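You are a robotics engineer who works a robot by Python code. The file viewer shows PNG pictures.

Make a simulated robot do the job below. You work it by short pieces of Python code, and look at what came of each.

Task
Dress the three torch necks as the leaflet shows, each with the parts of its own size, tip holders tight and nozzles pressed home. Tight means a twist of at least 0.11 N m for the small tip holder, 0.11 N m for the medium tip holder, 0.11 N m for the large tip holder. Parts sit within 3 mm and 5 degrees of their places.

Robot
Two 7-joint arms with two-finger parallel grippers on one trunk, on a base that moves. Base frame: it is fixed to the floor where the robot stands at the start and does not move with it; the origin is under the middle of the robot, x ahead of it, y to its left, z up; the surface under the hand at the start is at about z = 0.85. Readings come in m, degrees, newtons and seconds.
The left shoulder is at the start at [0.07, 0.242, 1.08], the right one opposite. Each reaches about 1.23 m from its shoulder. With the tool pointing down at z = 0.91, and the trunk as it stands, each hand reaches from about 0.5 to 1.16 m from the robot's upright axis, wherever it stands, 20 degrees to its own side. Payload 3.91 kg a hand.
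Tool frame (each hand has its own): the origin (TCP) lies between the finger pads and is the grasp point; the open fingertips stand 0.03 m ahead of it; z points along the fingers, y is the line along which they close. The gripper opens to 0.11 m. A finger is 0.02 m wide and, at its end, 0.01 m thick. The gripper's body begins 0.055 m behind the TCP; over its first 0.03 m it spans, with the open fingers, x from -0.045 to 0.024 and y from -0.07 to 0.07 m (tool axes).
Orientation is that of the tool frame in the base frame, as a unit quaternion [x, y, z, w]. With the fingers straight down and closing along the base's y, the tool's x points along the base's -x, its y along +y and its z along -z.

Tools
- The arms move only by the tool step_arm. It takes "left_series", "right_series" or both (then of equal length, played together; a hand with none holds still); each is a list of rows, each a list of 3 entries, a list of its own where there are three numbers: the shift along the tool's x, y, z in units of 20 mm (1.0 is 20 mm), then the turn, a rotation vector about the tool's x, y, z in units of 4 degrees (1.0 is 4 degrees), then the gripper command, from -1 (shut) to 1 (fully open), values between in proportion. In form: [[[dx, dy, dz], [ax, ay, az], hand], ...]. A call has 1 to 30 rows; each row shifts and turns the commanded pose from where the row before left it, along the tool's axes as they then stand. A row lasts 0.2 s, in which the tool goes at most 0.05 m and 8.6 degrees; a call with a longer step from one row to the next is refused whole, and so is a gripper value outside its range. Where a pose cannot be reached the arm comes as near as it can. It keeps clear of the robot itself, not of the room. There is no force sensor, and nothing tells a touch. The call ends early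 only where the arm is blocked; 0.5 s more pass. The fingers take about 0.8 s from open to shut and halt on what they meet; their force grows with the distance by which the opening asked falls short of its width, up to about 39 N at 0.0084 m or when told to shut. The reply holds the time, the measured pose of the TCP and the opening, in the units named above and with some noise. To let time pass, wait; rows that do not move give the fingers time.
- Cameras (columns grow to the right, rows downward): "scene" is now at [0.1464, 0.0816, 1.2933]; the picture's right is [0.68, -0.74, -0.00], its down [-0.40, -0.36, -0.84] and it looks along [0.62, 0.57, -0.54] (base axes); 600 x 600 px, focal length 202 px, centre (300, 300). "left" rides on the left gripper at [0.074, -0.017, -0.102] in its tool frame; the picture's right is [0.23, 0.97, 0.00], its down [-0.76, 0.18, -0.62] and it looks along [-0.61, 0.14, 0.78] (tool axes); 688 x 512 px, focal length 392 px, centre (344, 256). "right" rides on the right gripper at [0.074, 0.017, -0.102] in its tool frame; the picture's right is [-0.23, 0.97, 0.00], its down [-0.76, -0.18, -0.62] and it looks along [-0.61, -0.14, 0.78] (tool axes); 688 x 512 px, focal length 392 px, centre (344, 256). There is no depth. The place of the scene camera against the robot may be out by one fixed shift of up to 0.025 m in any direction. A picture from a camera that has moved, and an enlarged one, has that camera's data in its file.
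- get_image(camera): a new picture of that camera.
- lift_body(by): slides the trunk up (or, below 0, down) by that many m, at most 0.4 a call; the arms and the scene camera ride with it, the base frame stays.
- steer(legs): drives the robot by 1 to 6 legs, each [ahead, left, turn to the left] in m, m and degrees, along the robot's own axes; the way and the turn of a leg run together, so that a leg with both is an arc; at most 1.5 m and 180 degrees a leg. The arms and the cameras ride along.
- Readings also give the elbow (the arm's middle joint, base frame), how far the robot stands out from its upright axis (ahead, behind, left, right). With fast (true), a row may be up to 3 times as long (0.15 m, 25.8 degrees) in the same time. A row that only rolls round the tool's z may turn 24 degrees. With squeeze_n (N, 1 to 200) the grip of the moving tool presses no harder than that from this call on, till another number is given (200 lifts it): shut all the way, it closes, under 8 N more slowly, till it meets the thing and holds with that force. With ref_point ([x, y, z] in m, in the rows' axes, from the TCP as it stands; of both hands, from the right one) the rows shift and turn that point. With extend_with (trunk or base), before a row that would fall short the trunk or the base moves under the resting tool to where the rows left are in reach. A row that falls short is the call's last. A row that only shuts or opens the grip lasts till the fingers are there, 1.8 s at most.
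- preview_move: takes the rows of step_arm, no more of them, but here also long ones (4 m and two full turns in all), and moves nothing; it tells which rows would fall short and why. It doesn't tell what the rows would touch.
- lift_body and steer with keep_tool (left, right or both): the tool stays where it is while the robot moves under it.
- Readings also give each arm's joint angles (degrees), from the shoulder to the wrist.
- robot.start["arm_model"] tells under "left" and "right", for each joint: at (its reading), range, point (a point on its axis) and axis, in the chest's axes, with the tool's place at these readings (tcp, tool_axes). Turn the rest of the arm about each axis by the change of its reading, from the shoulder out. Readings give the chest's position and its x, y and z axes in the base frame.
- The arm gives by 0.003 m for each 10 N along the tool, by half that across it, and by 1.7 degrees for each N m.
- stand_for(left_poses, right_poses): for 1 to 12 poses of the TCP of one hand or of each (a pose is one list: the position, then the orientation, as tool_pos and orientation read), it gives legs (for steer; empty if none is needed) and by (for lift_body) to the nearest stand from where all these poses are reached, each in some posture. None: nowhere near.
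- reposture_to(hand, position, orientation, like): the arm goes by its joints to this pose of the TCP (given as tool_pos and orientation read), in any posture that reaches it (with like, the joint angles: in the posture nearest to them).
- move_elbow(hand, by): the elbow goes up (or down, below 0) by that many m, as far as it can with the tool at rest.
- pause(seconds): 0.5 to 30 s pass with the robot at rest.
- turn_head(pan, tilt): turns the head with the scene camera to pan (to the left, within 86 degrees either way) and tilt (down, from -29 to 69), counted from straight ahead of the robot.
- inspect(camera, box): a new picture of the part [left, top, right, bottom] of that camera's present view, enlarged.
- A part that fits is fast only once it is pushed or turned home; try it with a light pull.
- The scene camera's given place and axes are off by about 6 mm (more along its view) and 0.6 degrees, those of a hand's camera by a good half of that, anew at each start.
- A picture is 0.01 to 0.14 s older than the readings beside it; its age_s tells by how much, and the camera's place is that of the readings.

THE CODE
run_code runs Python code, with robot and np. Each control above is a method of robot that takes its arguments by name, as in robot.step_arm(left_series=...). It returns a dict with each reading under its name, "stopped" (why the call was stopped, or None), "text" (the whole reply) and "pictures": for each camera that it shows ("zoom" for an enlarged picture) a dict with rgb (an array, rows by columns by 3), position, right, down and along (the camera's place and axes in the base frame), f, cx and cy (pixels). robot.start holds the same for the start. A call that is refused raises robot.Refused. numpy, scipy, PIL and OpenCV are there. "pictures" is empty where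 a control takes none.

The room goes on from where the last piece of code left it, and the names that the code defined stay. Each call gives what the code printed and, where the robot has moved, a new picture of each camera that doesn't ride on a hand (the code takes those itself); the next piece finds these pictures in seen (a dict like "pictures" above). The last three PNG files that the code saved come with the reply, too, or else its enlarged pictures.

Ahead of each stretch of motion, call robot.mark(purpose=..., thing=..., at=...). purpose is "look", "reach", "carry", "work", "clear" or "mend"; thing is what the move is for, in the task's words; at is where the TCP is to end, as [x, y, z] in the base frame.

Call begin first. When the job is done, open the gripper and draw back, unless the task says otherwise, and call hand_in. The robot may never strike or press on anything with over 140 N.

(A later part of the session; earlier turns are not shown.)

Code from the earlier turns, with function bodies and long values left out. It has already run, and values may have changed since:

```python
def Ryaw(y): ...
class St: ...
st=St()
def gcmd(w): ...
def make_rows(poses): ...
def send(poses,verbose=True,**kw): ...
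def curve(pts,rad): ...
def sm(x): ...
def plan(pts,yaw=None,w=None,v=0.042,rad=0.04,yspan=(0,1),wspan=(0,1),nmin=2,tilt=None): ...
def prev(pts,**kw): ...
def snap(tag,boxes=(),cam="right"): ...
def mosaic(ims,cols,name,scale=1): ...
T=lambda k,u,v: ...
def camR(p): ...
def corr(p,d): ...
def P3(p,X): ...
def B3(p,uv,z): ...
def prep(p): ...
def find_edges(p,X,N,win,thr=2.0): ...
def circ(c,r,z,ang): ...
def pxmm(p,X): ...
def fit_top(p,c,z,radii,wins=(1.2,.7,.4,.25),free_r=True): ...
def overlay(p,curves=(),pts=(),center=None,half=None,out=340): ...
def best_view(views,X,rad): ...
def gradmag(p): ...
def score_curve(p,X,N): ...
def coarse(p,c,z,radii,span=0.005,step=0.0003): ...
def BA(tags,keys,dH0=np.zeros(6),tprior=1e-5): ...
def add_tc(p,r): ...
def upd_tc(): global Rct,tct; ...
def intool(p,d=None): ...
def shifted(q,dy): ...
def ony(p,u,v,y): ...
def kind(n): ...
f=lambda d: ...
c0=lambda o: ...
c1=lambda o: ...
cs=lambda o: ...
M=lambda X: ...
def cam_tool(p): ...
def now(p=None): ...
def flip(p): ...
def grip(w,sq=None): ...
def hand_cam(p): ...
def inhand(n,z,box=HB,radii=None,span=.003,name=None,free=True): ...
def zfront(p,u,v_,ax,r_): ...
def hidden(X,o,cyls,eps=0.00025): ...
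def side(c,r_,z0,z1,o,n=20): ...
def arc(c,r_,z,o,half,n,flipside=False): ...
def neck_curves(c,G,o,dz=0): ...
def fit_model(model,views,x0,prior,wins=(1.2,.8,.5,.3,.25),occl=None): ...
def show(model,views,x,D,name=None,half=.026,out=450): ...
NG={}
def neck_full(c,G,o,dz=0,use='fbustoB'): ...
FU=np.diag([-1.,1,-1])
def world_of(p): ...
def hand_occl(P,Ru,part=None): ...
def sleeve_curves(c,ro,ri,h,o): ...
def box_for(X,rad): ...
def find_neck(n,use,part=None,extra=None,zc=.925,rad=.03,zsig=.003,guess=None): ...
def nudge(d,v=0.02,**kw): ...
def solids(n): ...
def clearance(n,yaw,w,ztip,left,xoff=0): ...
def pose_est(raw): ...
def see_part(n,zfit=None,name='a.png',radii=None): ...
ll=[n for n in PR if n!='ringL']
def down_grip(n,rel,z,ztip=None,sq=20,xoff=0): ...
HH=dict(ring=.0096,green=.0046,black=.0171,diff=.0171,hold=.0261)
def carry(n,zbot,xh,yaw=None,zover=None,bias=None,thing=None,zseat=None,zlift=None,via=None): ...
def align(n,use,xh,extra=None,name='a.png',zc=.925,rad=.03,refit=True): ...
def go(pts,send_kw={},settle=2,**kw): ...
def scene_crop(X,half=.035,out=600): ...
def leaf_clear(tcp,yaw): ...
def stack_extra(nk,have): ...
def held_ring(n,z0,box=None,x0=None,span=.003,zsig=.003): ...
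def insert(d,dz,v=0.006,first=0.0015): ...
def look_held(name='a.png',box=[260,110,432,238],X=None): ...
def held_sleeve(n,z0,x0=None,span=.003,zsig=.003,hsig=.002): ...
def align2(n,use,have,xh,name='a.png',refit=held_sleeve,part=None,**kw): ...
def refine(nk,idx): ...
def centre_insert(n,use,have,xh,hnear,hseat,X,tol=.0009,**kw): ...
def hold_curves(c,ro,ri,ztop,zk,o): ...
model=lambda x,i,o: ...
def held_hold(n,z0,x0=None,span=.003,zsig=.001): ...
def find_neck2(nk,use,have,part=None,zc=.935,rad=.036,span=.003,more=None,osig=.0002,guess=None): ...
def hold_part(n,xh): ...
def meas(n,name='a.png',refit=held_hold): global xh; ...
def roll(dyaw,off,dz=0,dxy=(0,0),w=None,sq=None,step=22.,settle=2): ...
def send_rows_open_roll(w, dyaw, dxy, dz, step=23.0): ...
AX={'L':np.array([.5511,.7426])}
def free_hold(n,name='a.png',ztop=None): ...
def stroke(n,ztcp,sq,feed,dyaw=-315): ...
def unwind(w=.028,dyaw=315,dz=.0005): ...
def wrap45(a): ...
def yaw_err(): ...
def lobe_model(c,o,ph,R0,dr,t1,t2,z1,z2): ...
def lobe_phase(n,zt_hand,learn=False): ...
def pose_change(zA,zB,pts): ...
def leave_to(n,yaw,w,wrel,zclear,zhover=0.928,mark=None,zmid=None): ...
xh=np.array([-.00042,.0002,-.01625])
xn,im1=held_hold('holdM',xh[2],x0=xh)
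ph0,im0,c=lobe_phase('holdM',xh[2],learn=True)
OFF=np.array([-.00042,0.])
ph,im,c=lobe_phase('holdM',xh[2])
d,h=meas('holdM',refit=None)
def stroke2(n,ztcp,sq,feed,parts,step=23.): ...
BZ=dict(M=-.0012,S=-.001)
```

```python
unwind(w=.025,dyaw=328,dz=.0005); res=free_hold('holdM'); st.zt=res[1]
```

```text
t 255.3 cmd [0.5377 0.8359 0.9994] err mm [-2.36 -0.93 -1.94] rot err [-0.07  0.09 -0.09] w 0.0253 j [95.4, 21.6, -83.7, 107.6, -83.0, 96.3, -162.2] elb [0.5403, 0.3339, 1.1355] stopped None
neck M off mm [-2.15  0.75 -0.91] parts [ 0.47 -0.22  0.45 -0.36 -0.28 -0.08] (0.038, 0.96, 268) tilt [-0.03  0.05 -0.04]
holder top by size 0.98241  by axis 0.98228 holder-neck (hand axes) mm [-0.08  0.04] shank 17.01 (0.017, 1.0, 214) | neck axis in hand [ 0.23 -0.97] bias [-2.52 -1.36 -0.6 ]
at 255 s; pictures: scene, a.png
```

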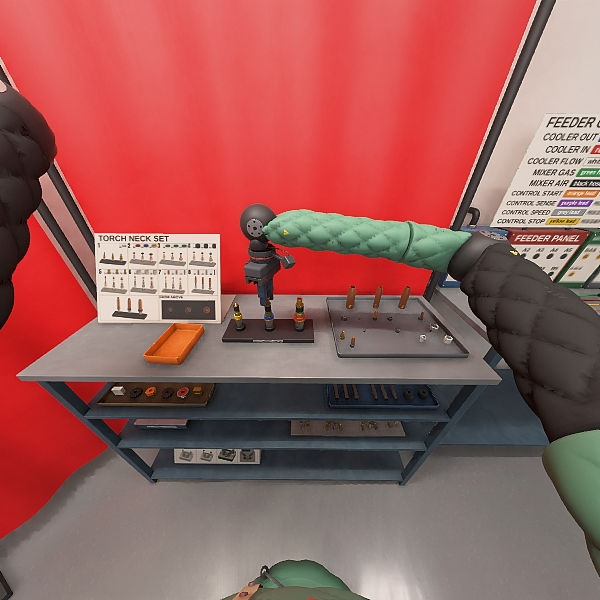

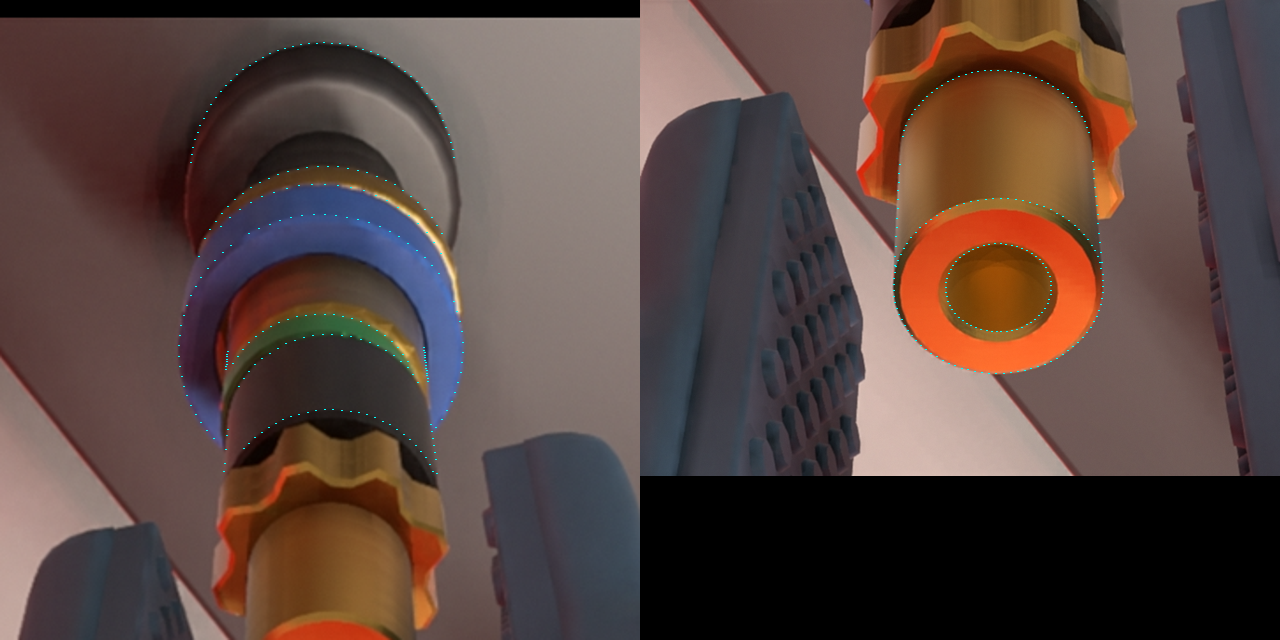

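```python
AX['M']=np.array([.5379,.8360])
for k in range(2):
    s_=stroke2('holdM',st.zt+.0155-BZ['M'],20,.001,[-328]); st.zt-=.0009
    unwind(w=.025,dyaw=328,dz=.0005); res=free_hold('holdM'); adv=st.zt+.0009-res[1]; st.zt=res[1]; print('advance',adv)
    if adv<.0005 or st.zt<.9809: break
```

```text
t 256.6 cmd [0.5379 0.836  0.999 ] err mm [-2.4  -2.6  -0.58] rot err [-0.18 -0.14 -0.18] w 0.0126 j [95.5, 21.5, -83.7, 107.6, -83.1, 96.4, -162.1] elb [0.5369, 0.3327, 1.1352] stopped None
t 260.5 cmd [0.5379 0.836  0.9981] err mm [-2.5  -2.   -0.77] rot err [-0.07 -0.09 -0.05] w 0.0121 j [114.6, 20.2, -105.2, 107.6, -70.1, 77.5, 161.3] elb [0.4993, 0.338, 1.2865] stopped None
yaw -250 slip 11.7 [  0.1    0.18 -15.61] -0.22
t 265.3 cmd [0.5379 0.836  0.9986] err mm [-2.2  -1.8  -0.47] rot err [-0.07  0.09  0.14] w 0.0249 j [95.7, 21.6, -83.7, 107.5, -82.7, 96.3, -162.5] elb [0.5373, 0.332, 1.1317] stopped None
neck M off mm [-0.86 -0.56  1.4 ] parts [ 0.45 -0.21  0.46 -0.36 -0.24 -0.07] (0.043, 0.94, 239) tilt [-0.01  0.22  0.07]
holder top by size 0.98153  by axis 0.98140 holder-neck (hand axes) mm [-0.1  -0.06] shank 17.0 (0.018, 0.99, 213) | neck axis in hand [0.64 0.46] bias [-1.4  -2.14 -1.2 ]
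advance 0.0008803218327457785
t 266.6 cmd [0.5379 0.836  0.9981] err mm [-1.4 -2.7 -1.7] rot err [-0.18 -0.14  0.07] w 0.0125 j [95.7, 21.6, -83.8, 107.6, -83.0, 96.3, -162.4] elb [0.5373, 0.332, 1.1317] stopped None
t 270.5 cmd [0.5379 0.836  0.9972] err mm [-1.   -2.3  -1.29] rot err [-0.04 -0.25 -0.21] w 0.0121 j [113.8, 20.4, -104.4, 107.7, -70.8, 78.2, 161.7] elb [0.4999, 0.3365, 1.2845] stopped None
yaw -250 slip 13.1 [  0.34   0.17 -15.19] -0.15
t 275.4 cmd [0.5379 0.836  0.9977] err mm [-0.8  -2.4  -1.99] rot err [-0.31  0.2  -0.02] w 0.025 j [95.9, 21.6, -84.0, 107.5, -82.6, 96.1, -162.5] elb [0.5405, 0.3331, 1.1338] stopped None
neck M off mm [-0.95 -1.34 -0.04] parts [ 0.44 -0.21  0.44 -0.35 -0.23 -0.08] (0.042, 0.95, 229) tilt [-0.07  0.15 -0.03]
holder top by size 0.98048  by axis 0.98041 holder-neck (hand axes) mm [-0.04  0.05] shank 17.0 (0.019, 0.99, 212) | neck axis in hand [0.46 0.3 ] bias [-1.55 -1.91 -2.42]
advance 0.0009934796839107252
at 275 s; pictures: scene, b.png, a.png
```

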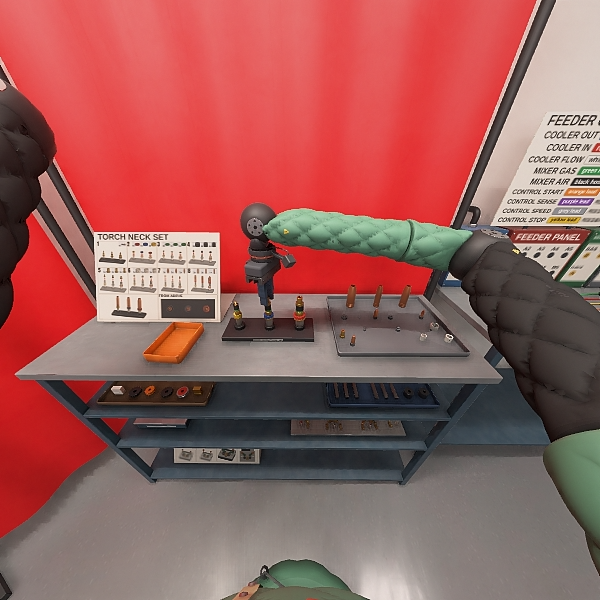

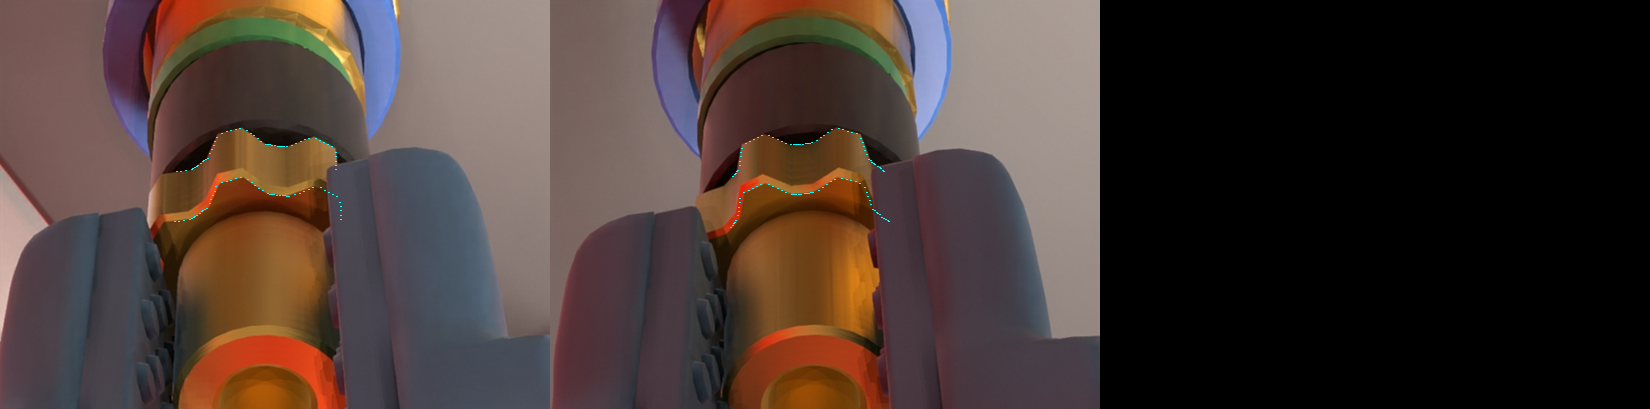

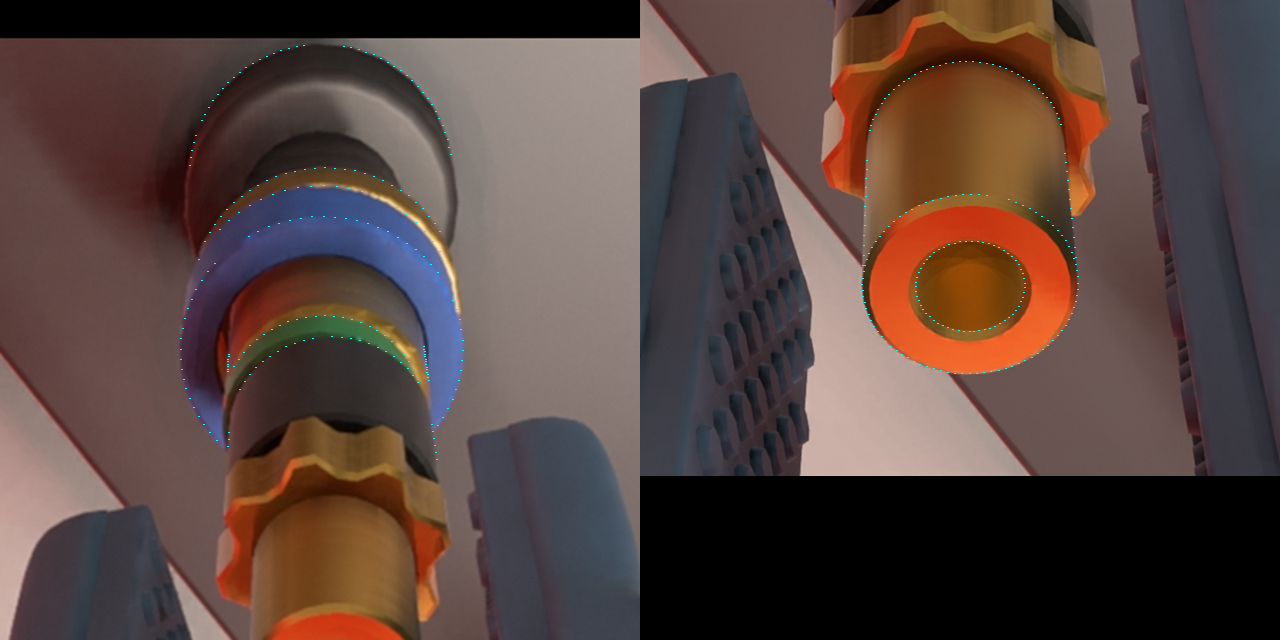

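```python
def run_to_seat(n,ztcp,sq,parts,pitch):
    send([(np.r_[AX[n[-1]],ztcp],st.R.copy(),st.w)],verbose=False); grip(0.0,sq)
    zt=st.zt-(ztcp+BZ[n[-1]]); ph0,im0,c=lobe_phase(n,zt); ims=[im0]; print('phase',round(ph0,1))
    for i,a in enumerate(parts):
        roll(a,np.zeros(2),dz=pitch*a/360,step=17.); ph,im,c=lobe_phase(n,c[2]); ims.append(im)
        print('yaw',st.yaw,'phase',round(ph,1),'off flats',round(wrap45(ph-FLAT),1),yaw_err())
        if abs(wrap45(ph-FLAT))>4.5 and abs(wrap45(ph-ph0))>3: break
    mosaic(ims,3,'b.png'); return ph,c
FLAT=-18.8; BZ['M']=-.0018
ph,c=run_to_seat('holdM',st.zt+.0155-BZ['M'],20,[-110,-65,-65,-65],.001)
```

```text
t 276.7 cmd [0.5379 0.836  0.9977] err mm [-1.   -2.4  -1.51] rot err [-0.34 -0.13 -0.09] w 0.0127 j [96.0, 21.6, -84.0, 107.5, -82.7, 96.2, -162.3] elb [0.5389, 0.3299, 1.1363] stopped None
phase 12.8
t 279.0 cmd [0.5379 0.836  0.9974] err mm [-2.1 -2.6 -1.7] rot err [-0.14 -0.08 -0.41] w 0.0121 j [99.6, 21.9, -88.4, 107.6, -80.5, 92.2, -52.7] elb [0.5306, 0.3305, 1.1652] stopped None
yaw -32 phase -19.4 off flats -0.6 -0.27
t 280.7 cmd [0.5379 0.836  0.9972] err mm [-2.6  -3.3  -1.62] rot err [ 0.09  0.08 -0.13] w 0.0121 j [103.0, 21.9, -92.1, 107.6, -78.0, 88.8, 11.5] elb [0.5283, 0.3299, 1.191] stopped None
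yaw -97 phase -19.2 off flats -0.4 -0.13
t 282.4 cmd [0.5379 0.836  0.997 ] err mm [-1.9  -2.3  -1.34] rot err [-0.04  0.23  0.06] w 0.0121 j [106.4, 21.6, -96.2, 107.5, -75.8, 85.4, 75.5] elb [0.5219, 0.3304, 1.2206] stopped None
yaw -162 phase -18.7 off flats 0.1 -0.03
t 284.1 cmd [0.5379 0.836  0.9969] err mm [-3.2  -1.   -0.76] rot err [-0.21  0.09  0.08] w 0.0127 j [111.4, 20.8, -101.7, 107.6, -72.3, 80.5, 139.2] elb [0.5089, 0.3367, 1.2602] stopped None
yaw -227 phase -1.0 off flats 17.8 0.15
at 284 s; pictures: scene, b.png
```

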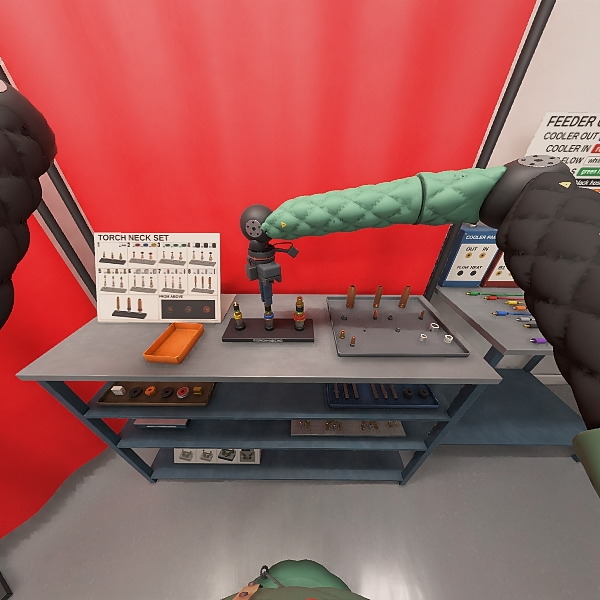

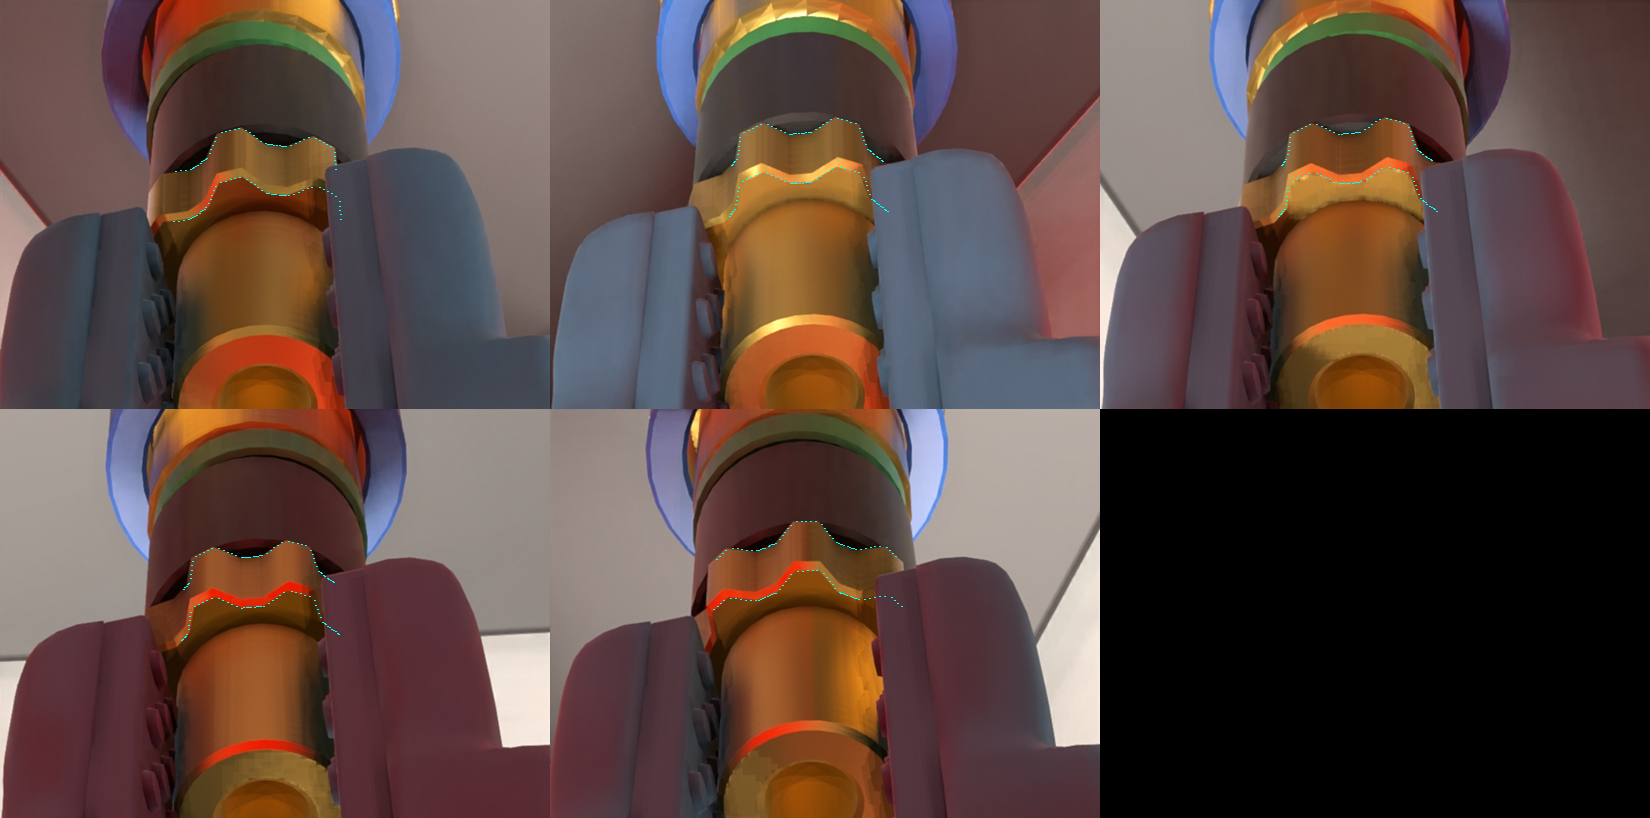

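```python
grip(0.0,6); st.last=robot.pause(seconds=.5)
def hand_z(n):
    x,P,Ru,im=find_neck2(n[-1],'boB',['ring','green','black'],part=hold_part(n,c),osig=.00004); return (P[2]-x[2]),im
zA_,_=hand_z('holdM'); cA,_=held_hold('holdM',c[2],x0=c); print(zA_-st.p[2],st.last['right_gripper_width'])
p0=st.p.copy(); send([(p0+[0,0,dz],st.R.copy(),0.0) for dz in(.002,.0045,.007)])
c=cA-[0,0,.003]; zB_,im=hand_z('holdM'); cB,im1=held_hold('holdM',c[2],zsig=.003); print('hand rose',zB_-zA_,'holder in hand',cB-cA,'holder top',zB_+cB[2])
mosaic([im,im1],2,'a.png')
```

```text
t 284.6 cmd [0.5379 0.836  0.9969] err mm [-3.2  -1.   -0.76] rot err [-0.21  0.09  0.08] w 0.0129 j [111.4, 20.9, -101.7, 107.7, -72.3, 80.5, 139.1] elb [0.5089, 0.3367, 1.2602] stopped None
neck M off mm [-1.51  0.11  0.15] parts [ 0.55 -0.21  0.47 -0.39 -0.05 -0.07] (0.032, 0.92, 228) tilt [-0.03  0.14  0.16]
held holdM [ -0.62   0.12 -15.48  17.19] (0.022, 1.0, 132)
-0.002148275617601114 0.013
t 286.2 cmd [0.5379 0.836  1.0039] err mm [-1.7  -1.9  -3.16] rot err [-0.09 -0.21  0.23] w 0.013 j [111.8, 20.9, -101.5, 107.6, -72.2, 80.8, 139.1] elb [0.507, 0.3339, 1.2662] stopped None
neck M off mm [-1.5  -1.9  -1.09] parts [ 0.53 -0.2   0.49 -0.38 -0.01 -0.03] (0.029, 0.92, 214) tilt [-0.16 -0.16  0.25]
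held holdM [  0.59   0.08 -21.75  17.07] (0.027, 1.0, 132)
hand rose 0.005588270666045614 holder in hand [ 0.0012 -0.     -0.0063] holder top 0.9785486541508014
at 286 s; pictures: scene, a.png
```

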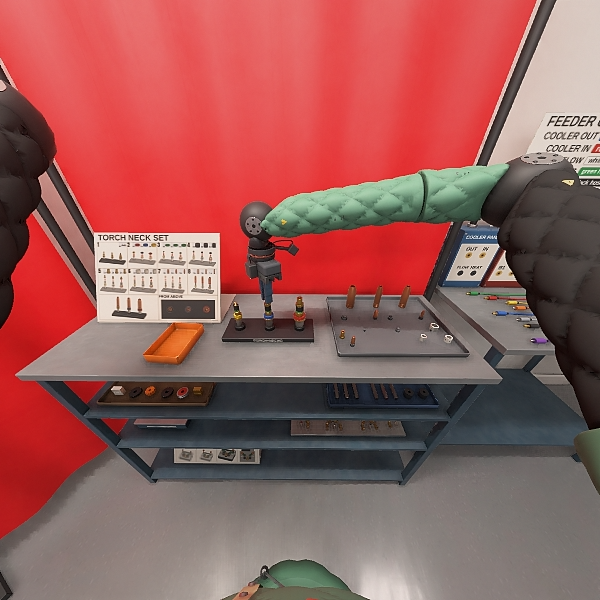

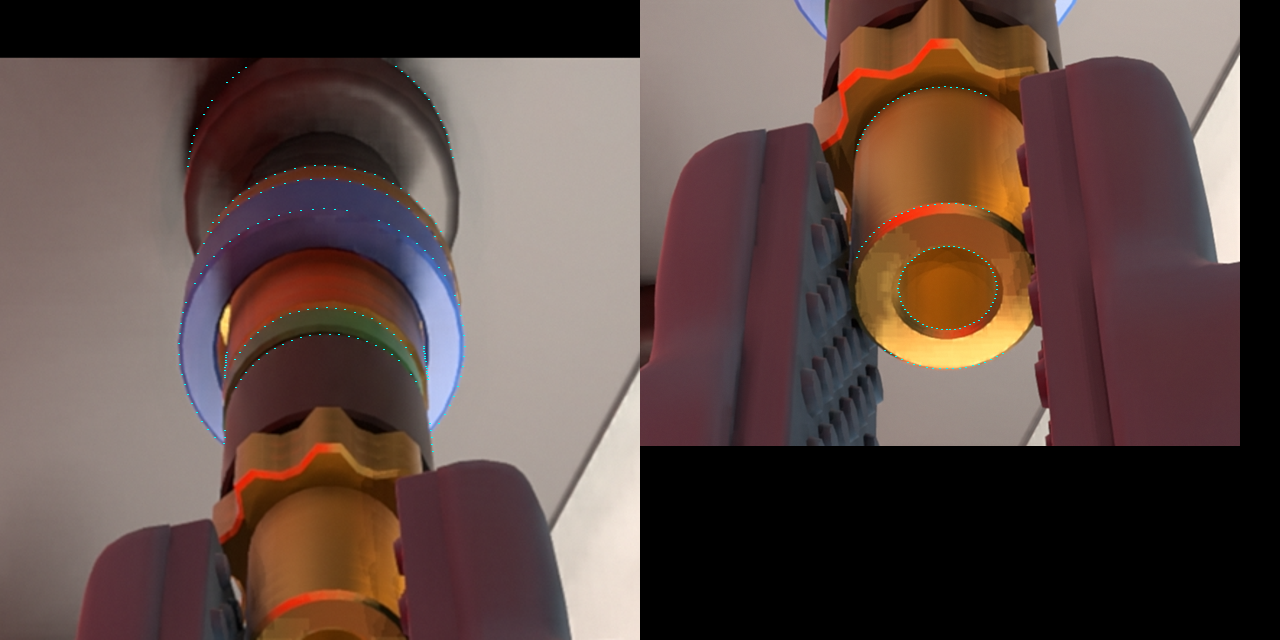

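```python
send([(st.p.copy(),st.R.copy(),.021)],verbose=False,squeeze_n=200)
roll(63,np.zeros(2),dz=-.0068,step=23.,settle=0)
grip(0.0,34)
ph1,im0,c=lobe_phase('holdM',-.0155); print('phase',ph1,yaw_err())
roll(-30,np.zeros(2),step=6.,settle=0)
ph,im,c=lobe_phase('holdM',c[2]); print(st.yaw,ph,'slip',wrap45(ph-ph1)%45,c,yaw_err()); mosaic([im0,im],2,'b.png')
```

```text
t 288.4 cmd [0.5379 0.836  0.9971] err mm [-3.   -2.1  -1.86] rot err [-0.11 -0.02 -0.02] w 0.0211 j [106.7, 21.6, -96.6, 107.8, -75.7, 85.0, 77.6] elb [0.5227, 0.3286, 1.2255] stopped None
t 289.4 cmd [0.5379 0.836  0.9971] err mm [-2.8  -1.8  -1.76] rot err [-0.24  0.08 -0.02] w 0.0119 j [106.7, 21.5, -96.6, 107.6, -75.6, 85.1, 77.6] elb [0.5217, 0.3301, 1.2249] stopped None
phase -18.673248570613367 0.04
t 291.2 cmd [0.5379 0.836  0.9971] err mm [-2.7  -1.7  -1.86] rot err [-0.1   0.13  0.33] w 0.0126 j [108.4, 21.4, -98.5, 107.6, -74.5, 83.3, 106.9] elb [0.5147, 0.3326, 1.2365] stopped None
-194 7.276352690319585 slip 25.94960126093295 [ 0.0002  0.0001 -0.0159] 0.3
at 291 s; pictures: scene, b.png
```

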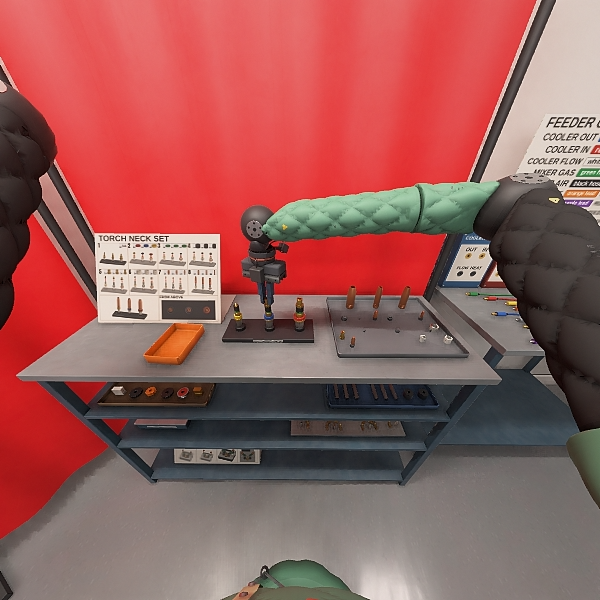

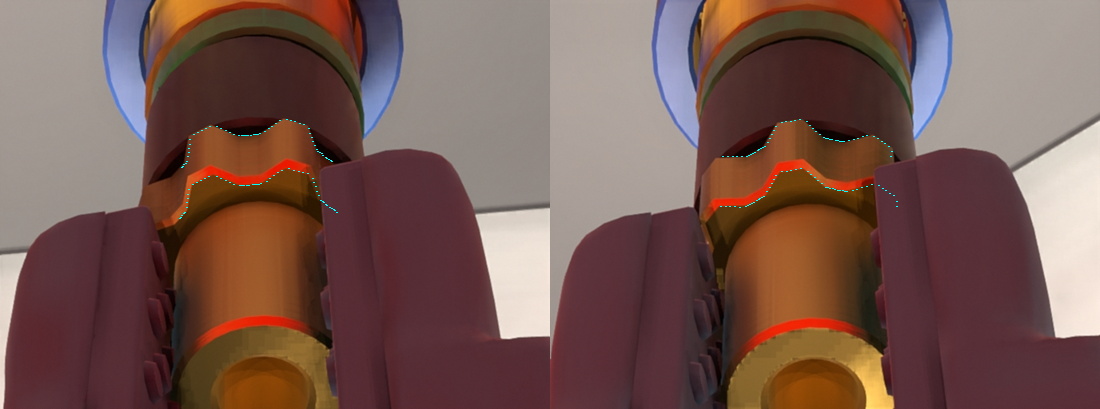

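```python
ll.remove('holdM')
r=leave_to('holdS',-81,.021,.024,1.018,mark=("medium tip holder","small tip holder"),zmid=1.035,zhover=.93)
rel,z=see_part('holdS',zfit=.8786)
scene_crop(np.r_[NG['M'][:2],.945],half=.125,out=800)[0].save('b.png')
```

```text
t 291.9 cmd [0.5379 0.836  0.9971] err mm [-2.   -3.    0.04] rot err [-0.21  0.14 -0.14] w 0.0237 j [108.4, 21.3, -98.6, 107.6, -74.5, 83.3, 107.3] elb [0.5147, 0.3326, 1.2365] stopped None
t 297.8 cmd [0.5418 0.606  0.9292] err mm [-2.24 -3.87 -0.8 ] rot err [-0.1   0.24  0.08] w 0.0218 j [97.6, 47.5, -93.5, 123.5, -84.9, 88.9, -14.3] elb [0.4486, 0.1086, 1.1277] stopped None
part holdS [0.5421 0.6041 0.8773] map [0.5406 0.605  0.8791] z est [0.9284 0.9281 0.9291 0.9309] 0.9293 rel mm [1.29 0.98] (0.036, 0.98, 180) tilt [-0.19  0.    0.13]
at 298 s; pictures: scene, a.png, b.png
```

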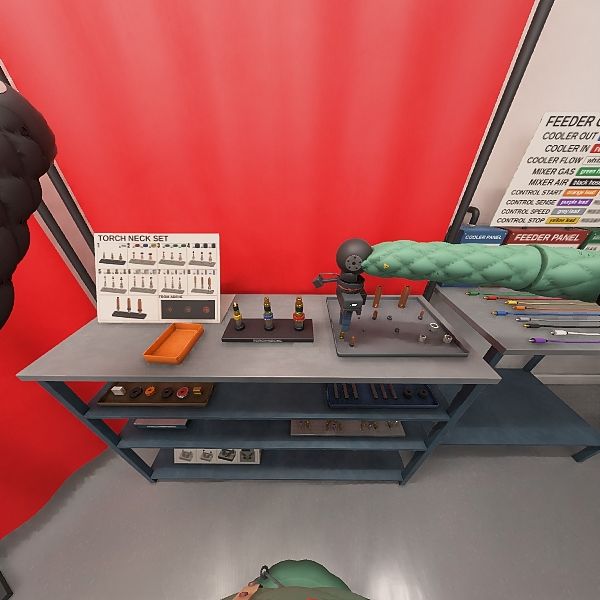

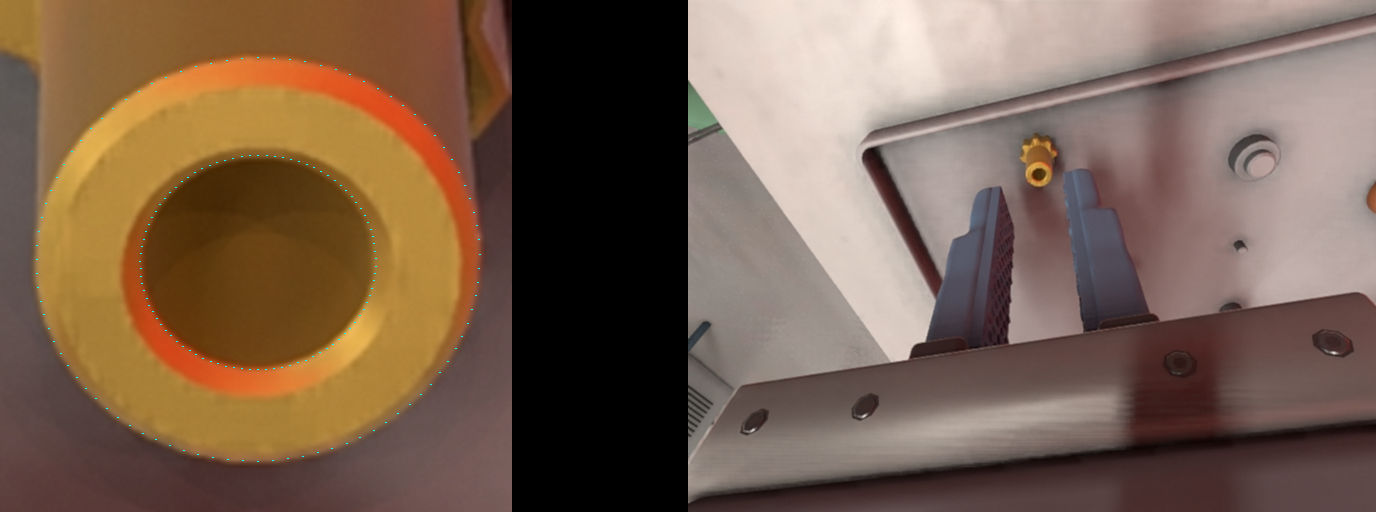

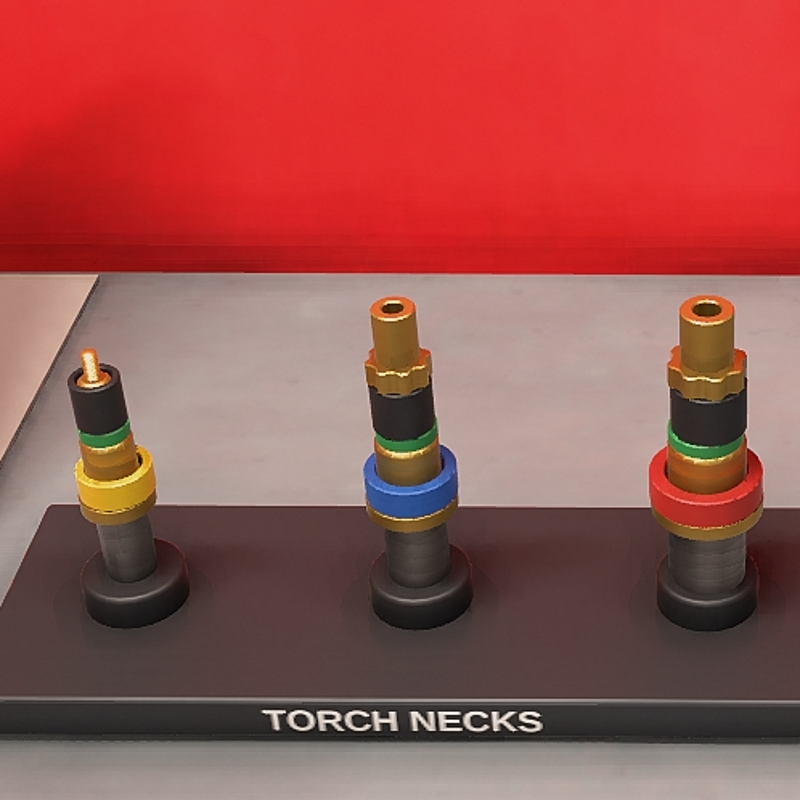

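```python
SHK=.017
z0=down_grip('holdS',rel,.9286,ztip=.8655,sq=20)
xh,im1=held_hold('holdS',z0); print(z0,st.last['right_tool_pos']); im1.save('b.png')
assert abs(xh[2]-z0)<.0025 and abs(xh[0])<.003 and .0085<st.last['right_gripper_width']<.0118
NB_=np.array([-0.0014,-0.0010,-0.0015])
r=carry('holdS',0.988,xh,yaw=80,thing="small tip holder",zseat=.96,zover=.975,zlift=1.04)
d,h=align2('holdS','bsoB',['ring','green','black'],xh,refit=held_hold,part=hold_part('holdS',xh))
```

```text
t 298.8 cmd [0.5431 0.607  0.8961] err mm [-3.33 -2.96 -1.4 ] rot err [-0.1   0.24  0.08] w 0.0218 j [95.1, 47.3, -94.7, 123.5, -88.0, 87.3, -14.1] elb [0.451, 0.1089, 1.1105] stopped None
t 299.8 cmd [0.5431 0.607  0.8961] err mm [-3.33 -2.96 -0.9 ] rot err [-0.17  0.15  0.08] w 0.0101 j [95.1, 47.3, -94.7, 123.5, -88.1, 87.4, -14.0] elb [0.451, 0.1089, 1.1105] stopped None
held holdS [  0.93   0.16 -16.88  17.68] (0.031, 0.99, 100)
-0.016900000000000026 [0.5398, 0.604, 0.8952]
t 306.3 cmd [0.527  0.877  1.0546] err mm [-2.05 -1.04 -0.17] rot err [-0.09 -0.06  0.11] w 0.01 j [98.1, 16.7, -80.5, 103.6, -80.3, 99.5, -152.0] elb [0.5387, 0.3791, 1.1596] stopped None
t 308.6 cmd [0.5239 0.9291 1.0319] err mm [-1.35 -2.59 -2.68] rot err [-0.16  0.01 -0.55] w 0.01 j [96.5, 11.4, -81.3, 99.2, -82.5, 98.8, -161.8] elb [0.5444, 0.4285, 1.1454] stopped None
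held holdS [  1.23   0.07 -17.39  17.28] (0.011, 1.0, 99)
neck S off mm [-1.21 -0.55 -0.03] parts [ 0.49 -0.53  0.04 -0.29 -0.1  -0.28] (0.038, 0.94, 327) tilt [-0.18  0.02 -0.5 ]
delta mm [-0.13  0.48] bottom height 0.98782 bias mm [-1.27 -1.35 -1.68]
at 309 s; pictures: scene, b.png, a.png
```

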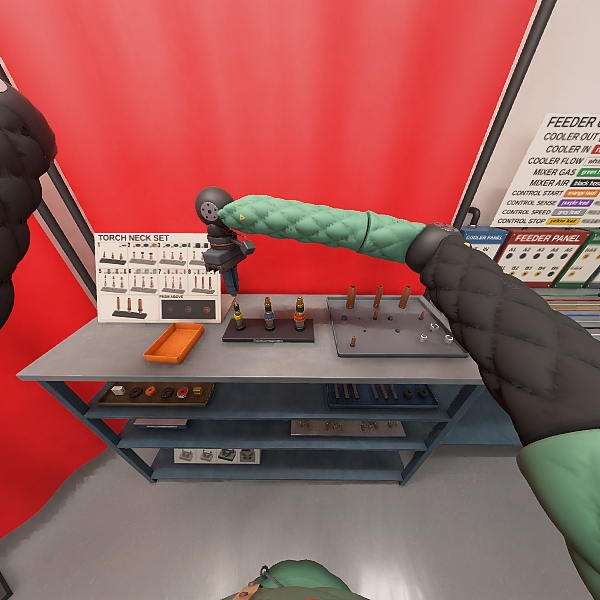

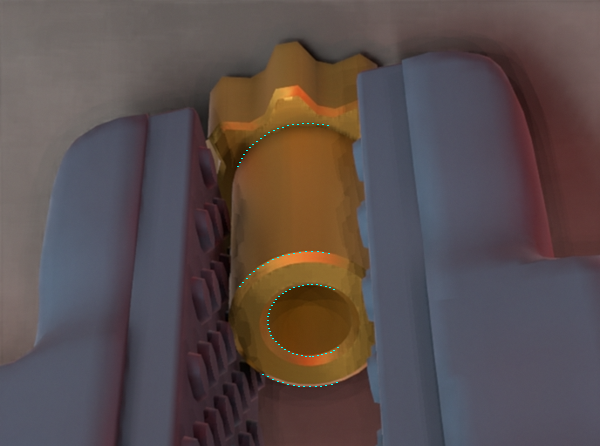

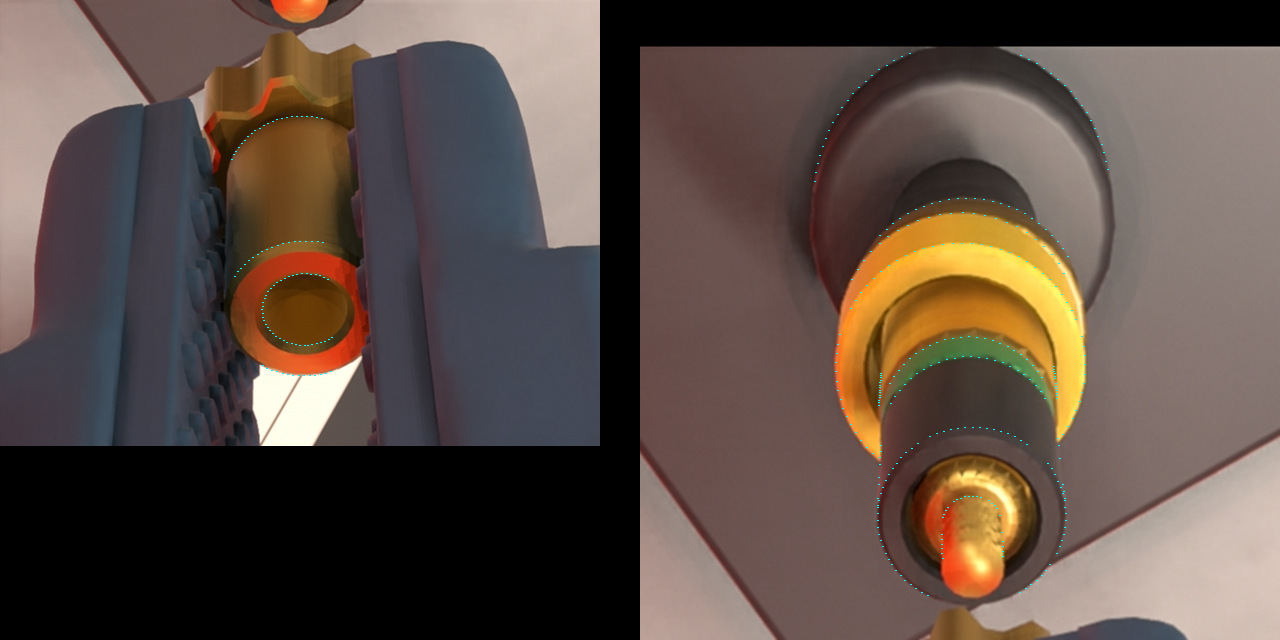

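```python
xh=np.array([.0010,.00015,-.0171])
nudge([d[0]*.6,d[1]*.6,0.9662-h],v=.01)
d,h=meas('holdS',refit=None,name='b.png')
if np.linalg.norm(d)<.0011:
    insert(d*.65,0.9565-h,v=.0025,first=.0002)
    xn,im1=held_hold('holdS',xh[2],x0=xh); im1.save('c.png')
    d,h=meas('holdS',refit=None); print('commanded bottom',st.p[2]+xh[2]-HH['hold'])
```

```text
t 309.9 cmd [0.5239 0.9294 1.0103] err mm [-1.87 -2.48 -2.06] rot err [-0.16  0.01 -0.55] w 0.01 j [95.2, 11.5, -82.2, 99.9, -83.8, 97.8, -161.6] elb [0.5476, 0.4272, 1.1342] stopped None
neck S off mm [-0.13 -1.12  1.74] parts [ 0.49 -0.52  0.05 -0.29 -0.1  -0.29] (0.043, 0.92, 266) tilt [-0.19  0.09 -0.31]
delta mm [0.34 0.49] bottom height 0.96568 bias mm [-1.62 -1.7  -1.97]
t 311.6 cmd [0.5241 0.9297 1.0011] err mm [-2.29 -2.09 -0.17] rot err [-0.25 -0.06  0.18] w 0.0101 j [95.5, 11.6, -83.2, 99.9, -83.7, 96.9, -162.2] elb [0.5439, 0.4283, 1.1321] stopped None
held holdS [  0.88   0.15 -17.24  17.  ] (0.018, 1.0, 100)
neck S off mm [-1.43 -0.21  1.03] parts [ 0.49 -0.53  0.04 -0.28 -0.11 -0.29] (0.039, 0.93, 240) tilt [-0.12  0.11  0.19]
delta mm [-0.08 -0.24] bottom height 0.95746 bias mm [-1.4  -1.34 -1.01]
commanded bottom 0.9584746004499287
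at 312 s; pictures: scene, b.png, c.png, a.png
```

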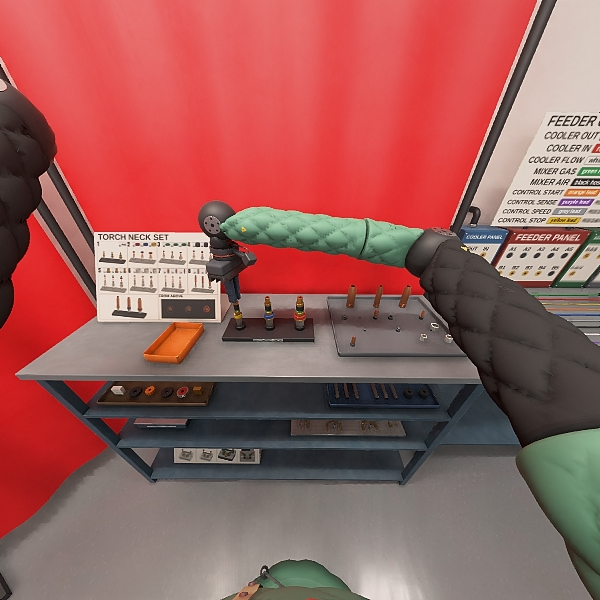

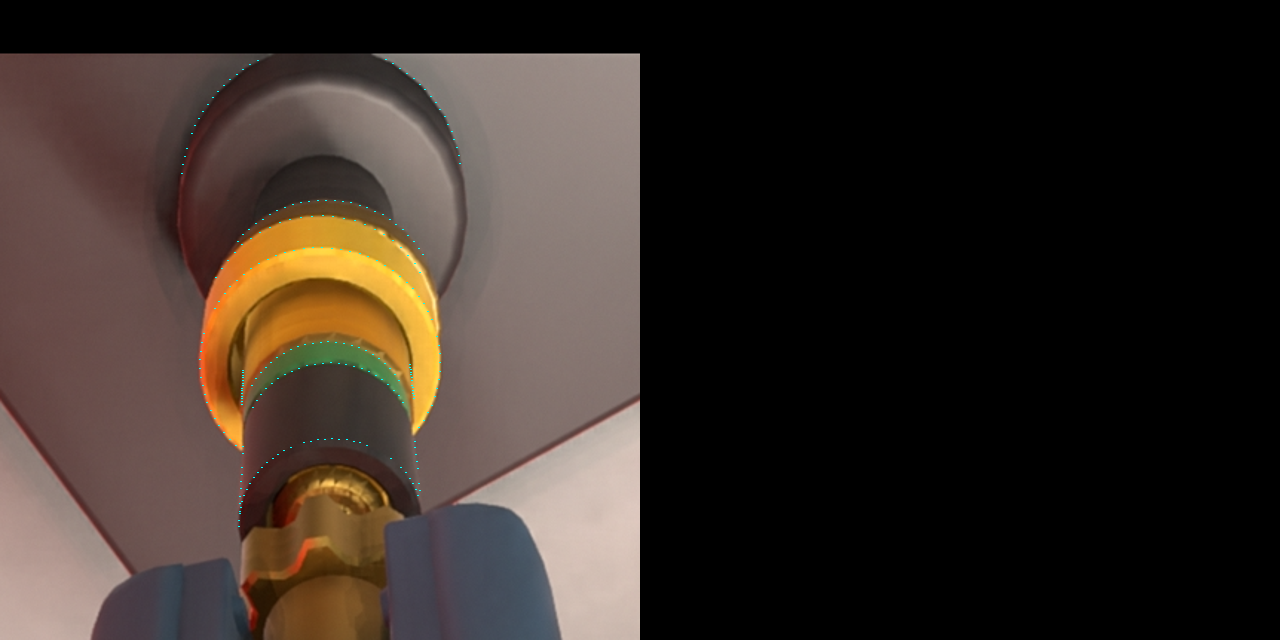

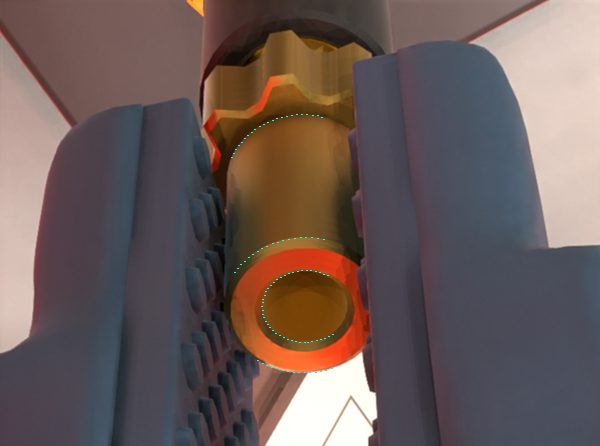

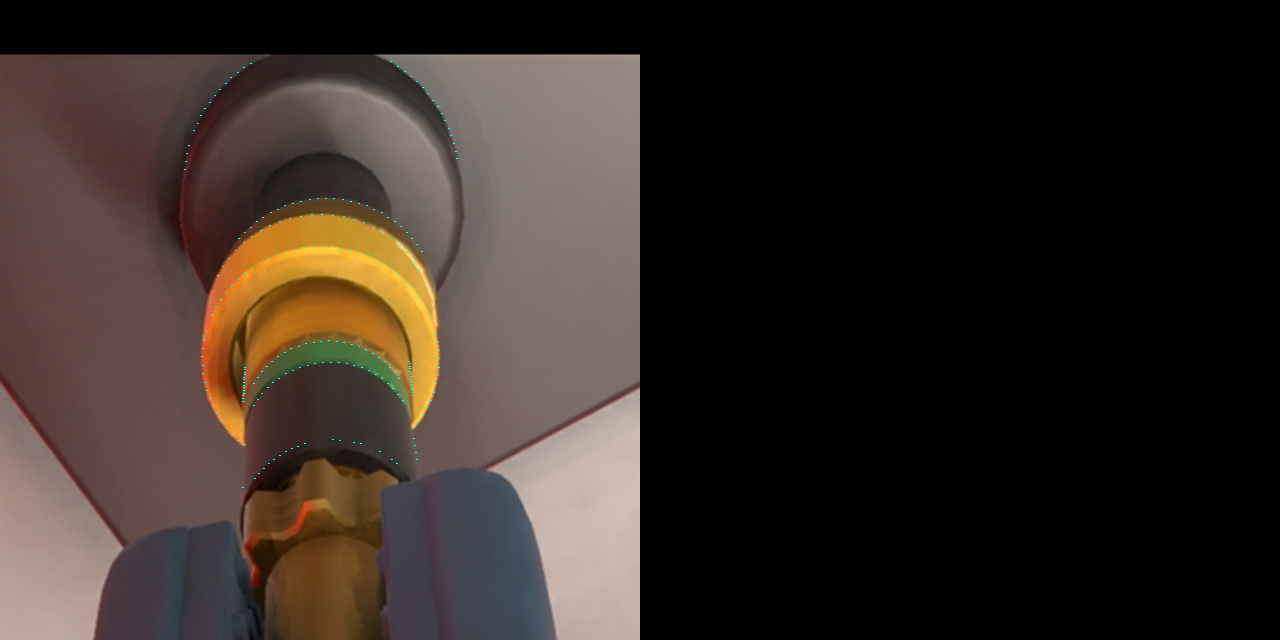

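```python
robot.mark(purpose="work",thing="small tip holder",at=[.5225,.929,.9965])
ph0,im0,c=lobe_phase('holdS',xh[2],learn=True)
OFF=np.array([.0009,0.]); AX['S']=(st.p+Ryaw(st.yaw)@FU@np.r_[OFF,0])[:2]+[-.0001,0]; print(AX['S']-NG['S'][:2])
send([(st.p+[0,0,-.0012],st.R.copy(),0.0)],verbose=False)
roll(-328,OFF,dz=-.0004,step=23.)
ph,im,c=lobe_phase('holdS',xh[2]); print(ph0,ph); mosaic([im0,im],2,'b.png')
d,h=meas('holdS',refit=None,name='c.png'); print('commanded bottom',st.p[2]+xh[2]-HH['hold'])
st.zt=h+.0255
send([(st.p+[0,0,.001],st.R.copy(),.022)],verbose=False,squeeze_n=200); roll(328,np.zeros(2),dxy=AX['S']-st.p[:2],step=23.)
res=free_hold('holdS'); st.zt=res[1]
```

```text
lobe [ 8.5474  8.1331  1.5402  5.6132 16.2589  0.0433  8.5674] (0.038, 0.99, 96)
[0.0016 0.0015]
t 315.9 cmd [0.5246 0.9297 0.9995] err mm [-1.88 -3.64  0.33] rot err [-0.13 -0.19 -0.24] w 0.0096 j [111.3, 11.1, -101.2, 100.1, -71.0, 79.9, 162.5] elb [0.5134, 0.4293, 1.2678] stopped None
8.54735671786383 -18.515085872033033
neck S off mm [-0.87 -1.32 -0.18] parts [ 0.5  -0.52  0.04 -0.31  0.14 -0.7 ] (0.035, 0.91, 212) tilt [ 0.14 -0.07 -0.19]
delta mm [-0.4   0.74] bottom height 0.95635 bias mm [-1.18 -2.43 -0.52]
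commanded bottom 0.9568746004499288
t 320.7 cmd [0.5241 0.9306 1.0005] err mm [-1.75 -1.38 -0.07] rot err [-0.22  0.26  0.18] w 0.0214 j [94.5, 11.4, -82.6, 99.8, -84.6, 97.4, -162.3] elb [0.5459, 0.4283, 1.1265] stopped None
neck S off mm [-0.5  -0.6  -0.53] parts [ 0.48 -0.56  0.04 -0.3  -0.2  -0.28] (0.047, 0.91, 255) tilt [-0.18  0.15  0.21]
holder top by size 0.98199  by axis 0.98241 holder-neck (hand axes) mm [ 0.26 -0.1 ] shank 17.1 (0.016, 0.99, 214) | neck axis in hand [-0.17  0.65] bias [-0.88 -1.44 -0.64]
at 321 s; pictures: scene, b.png, c.png, a.png
```

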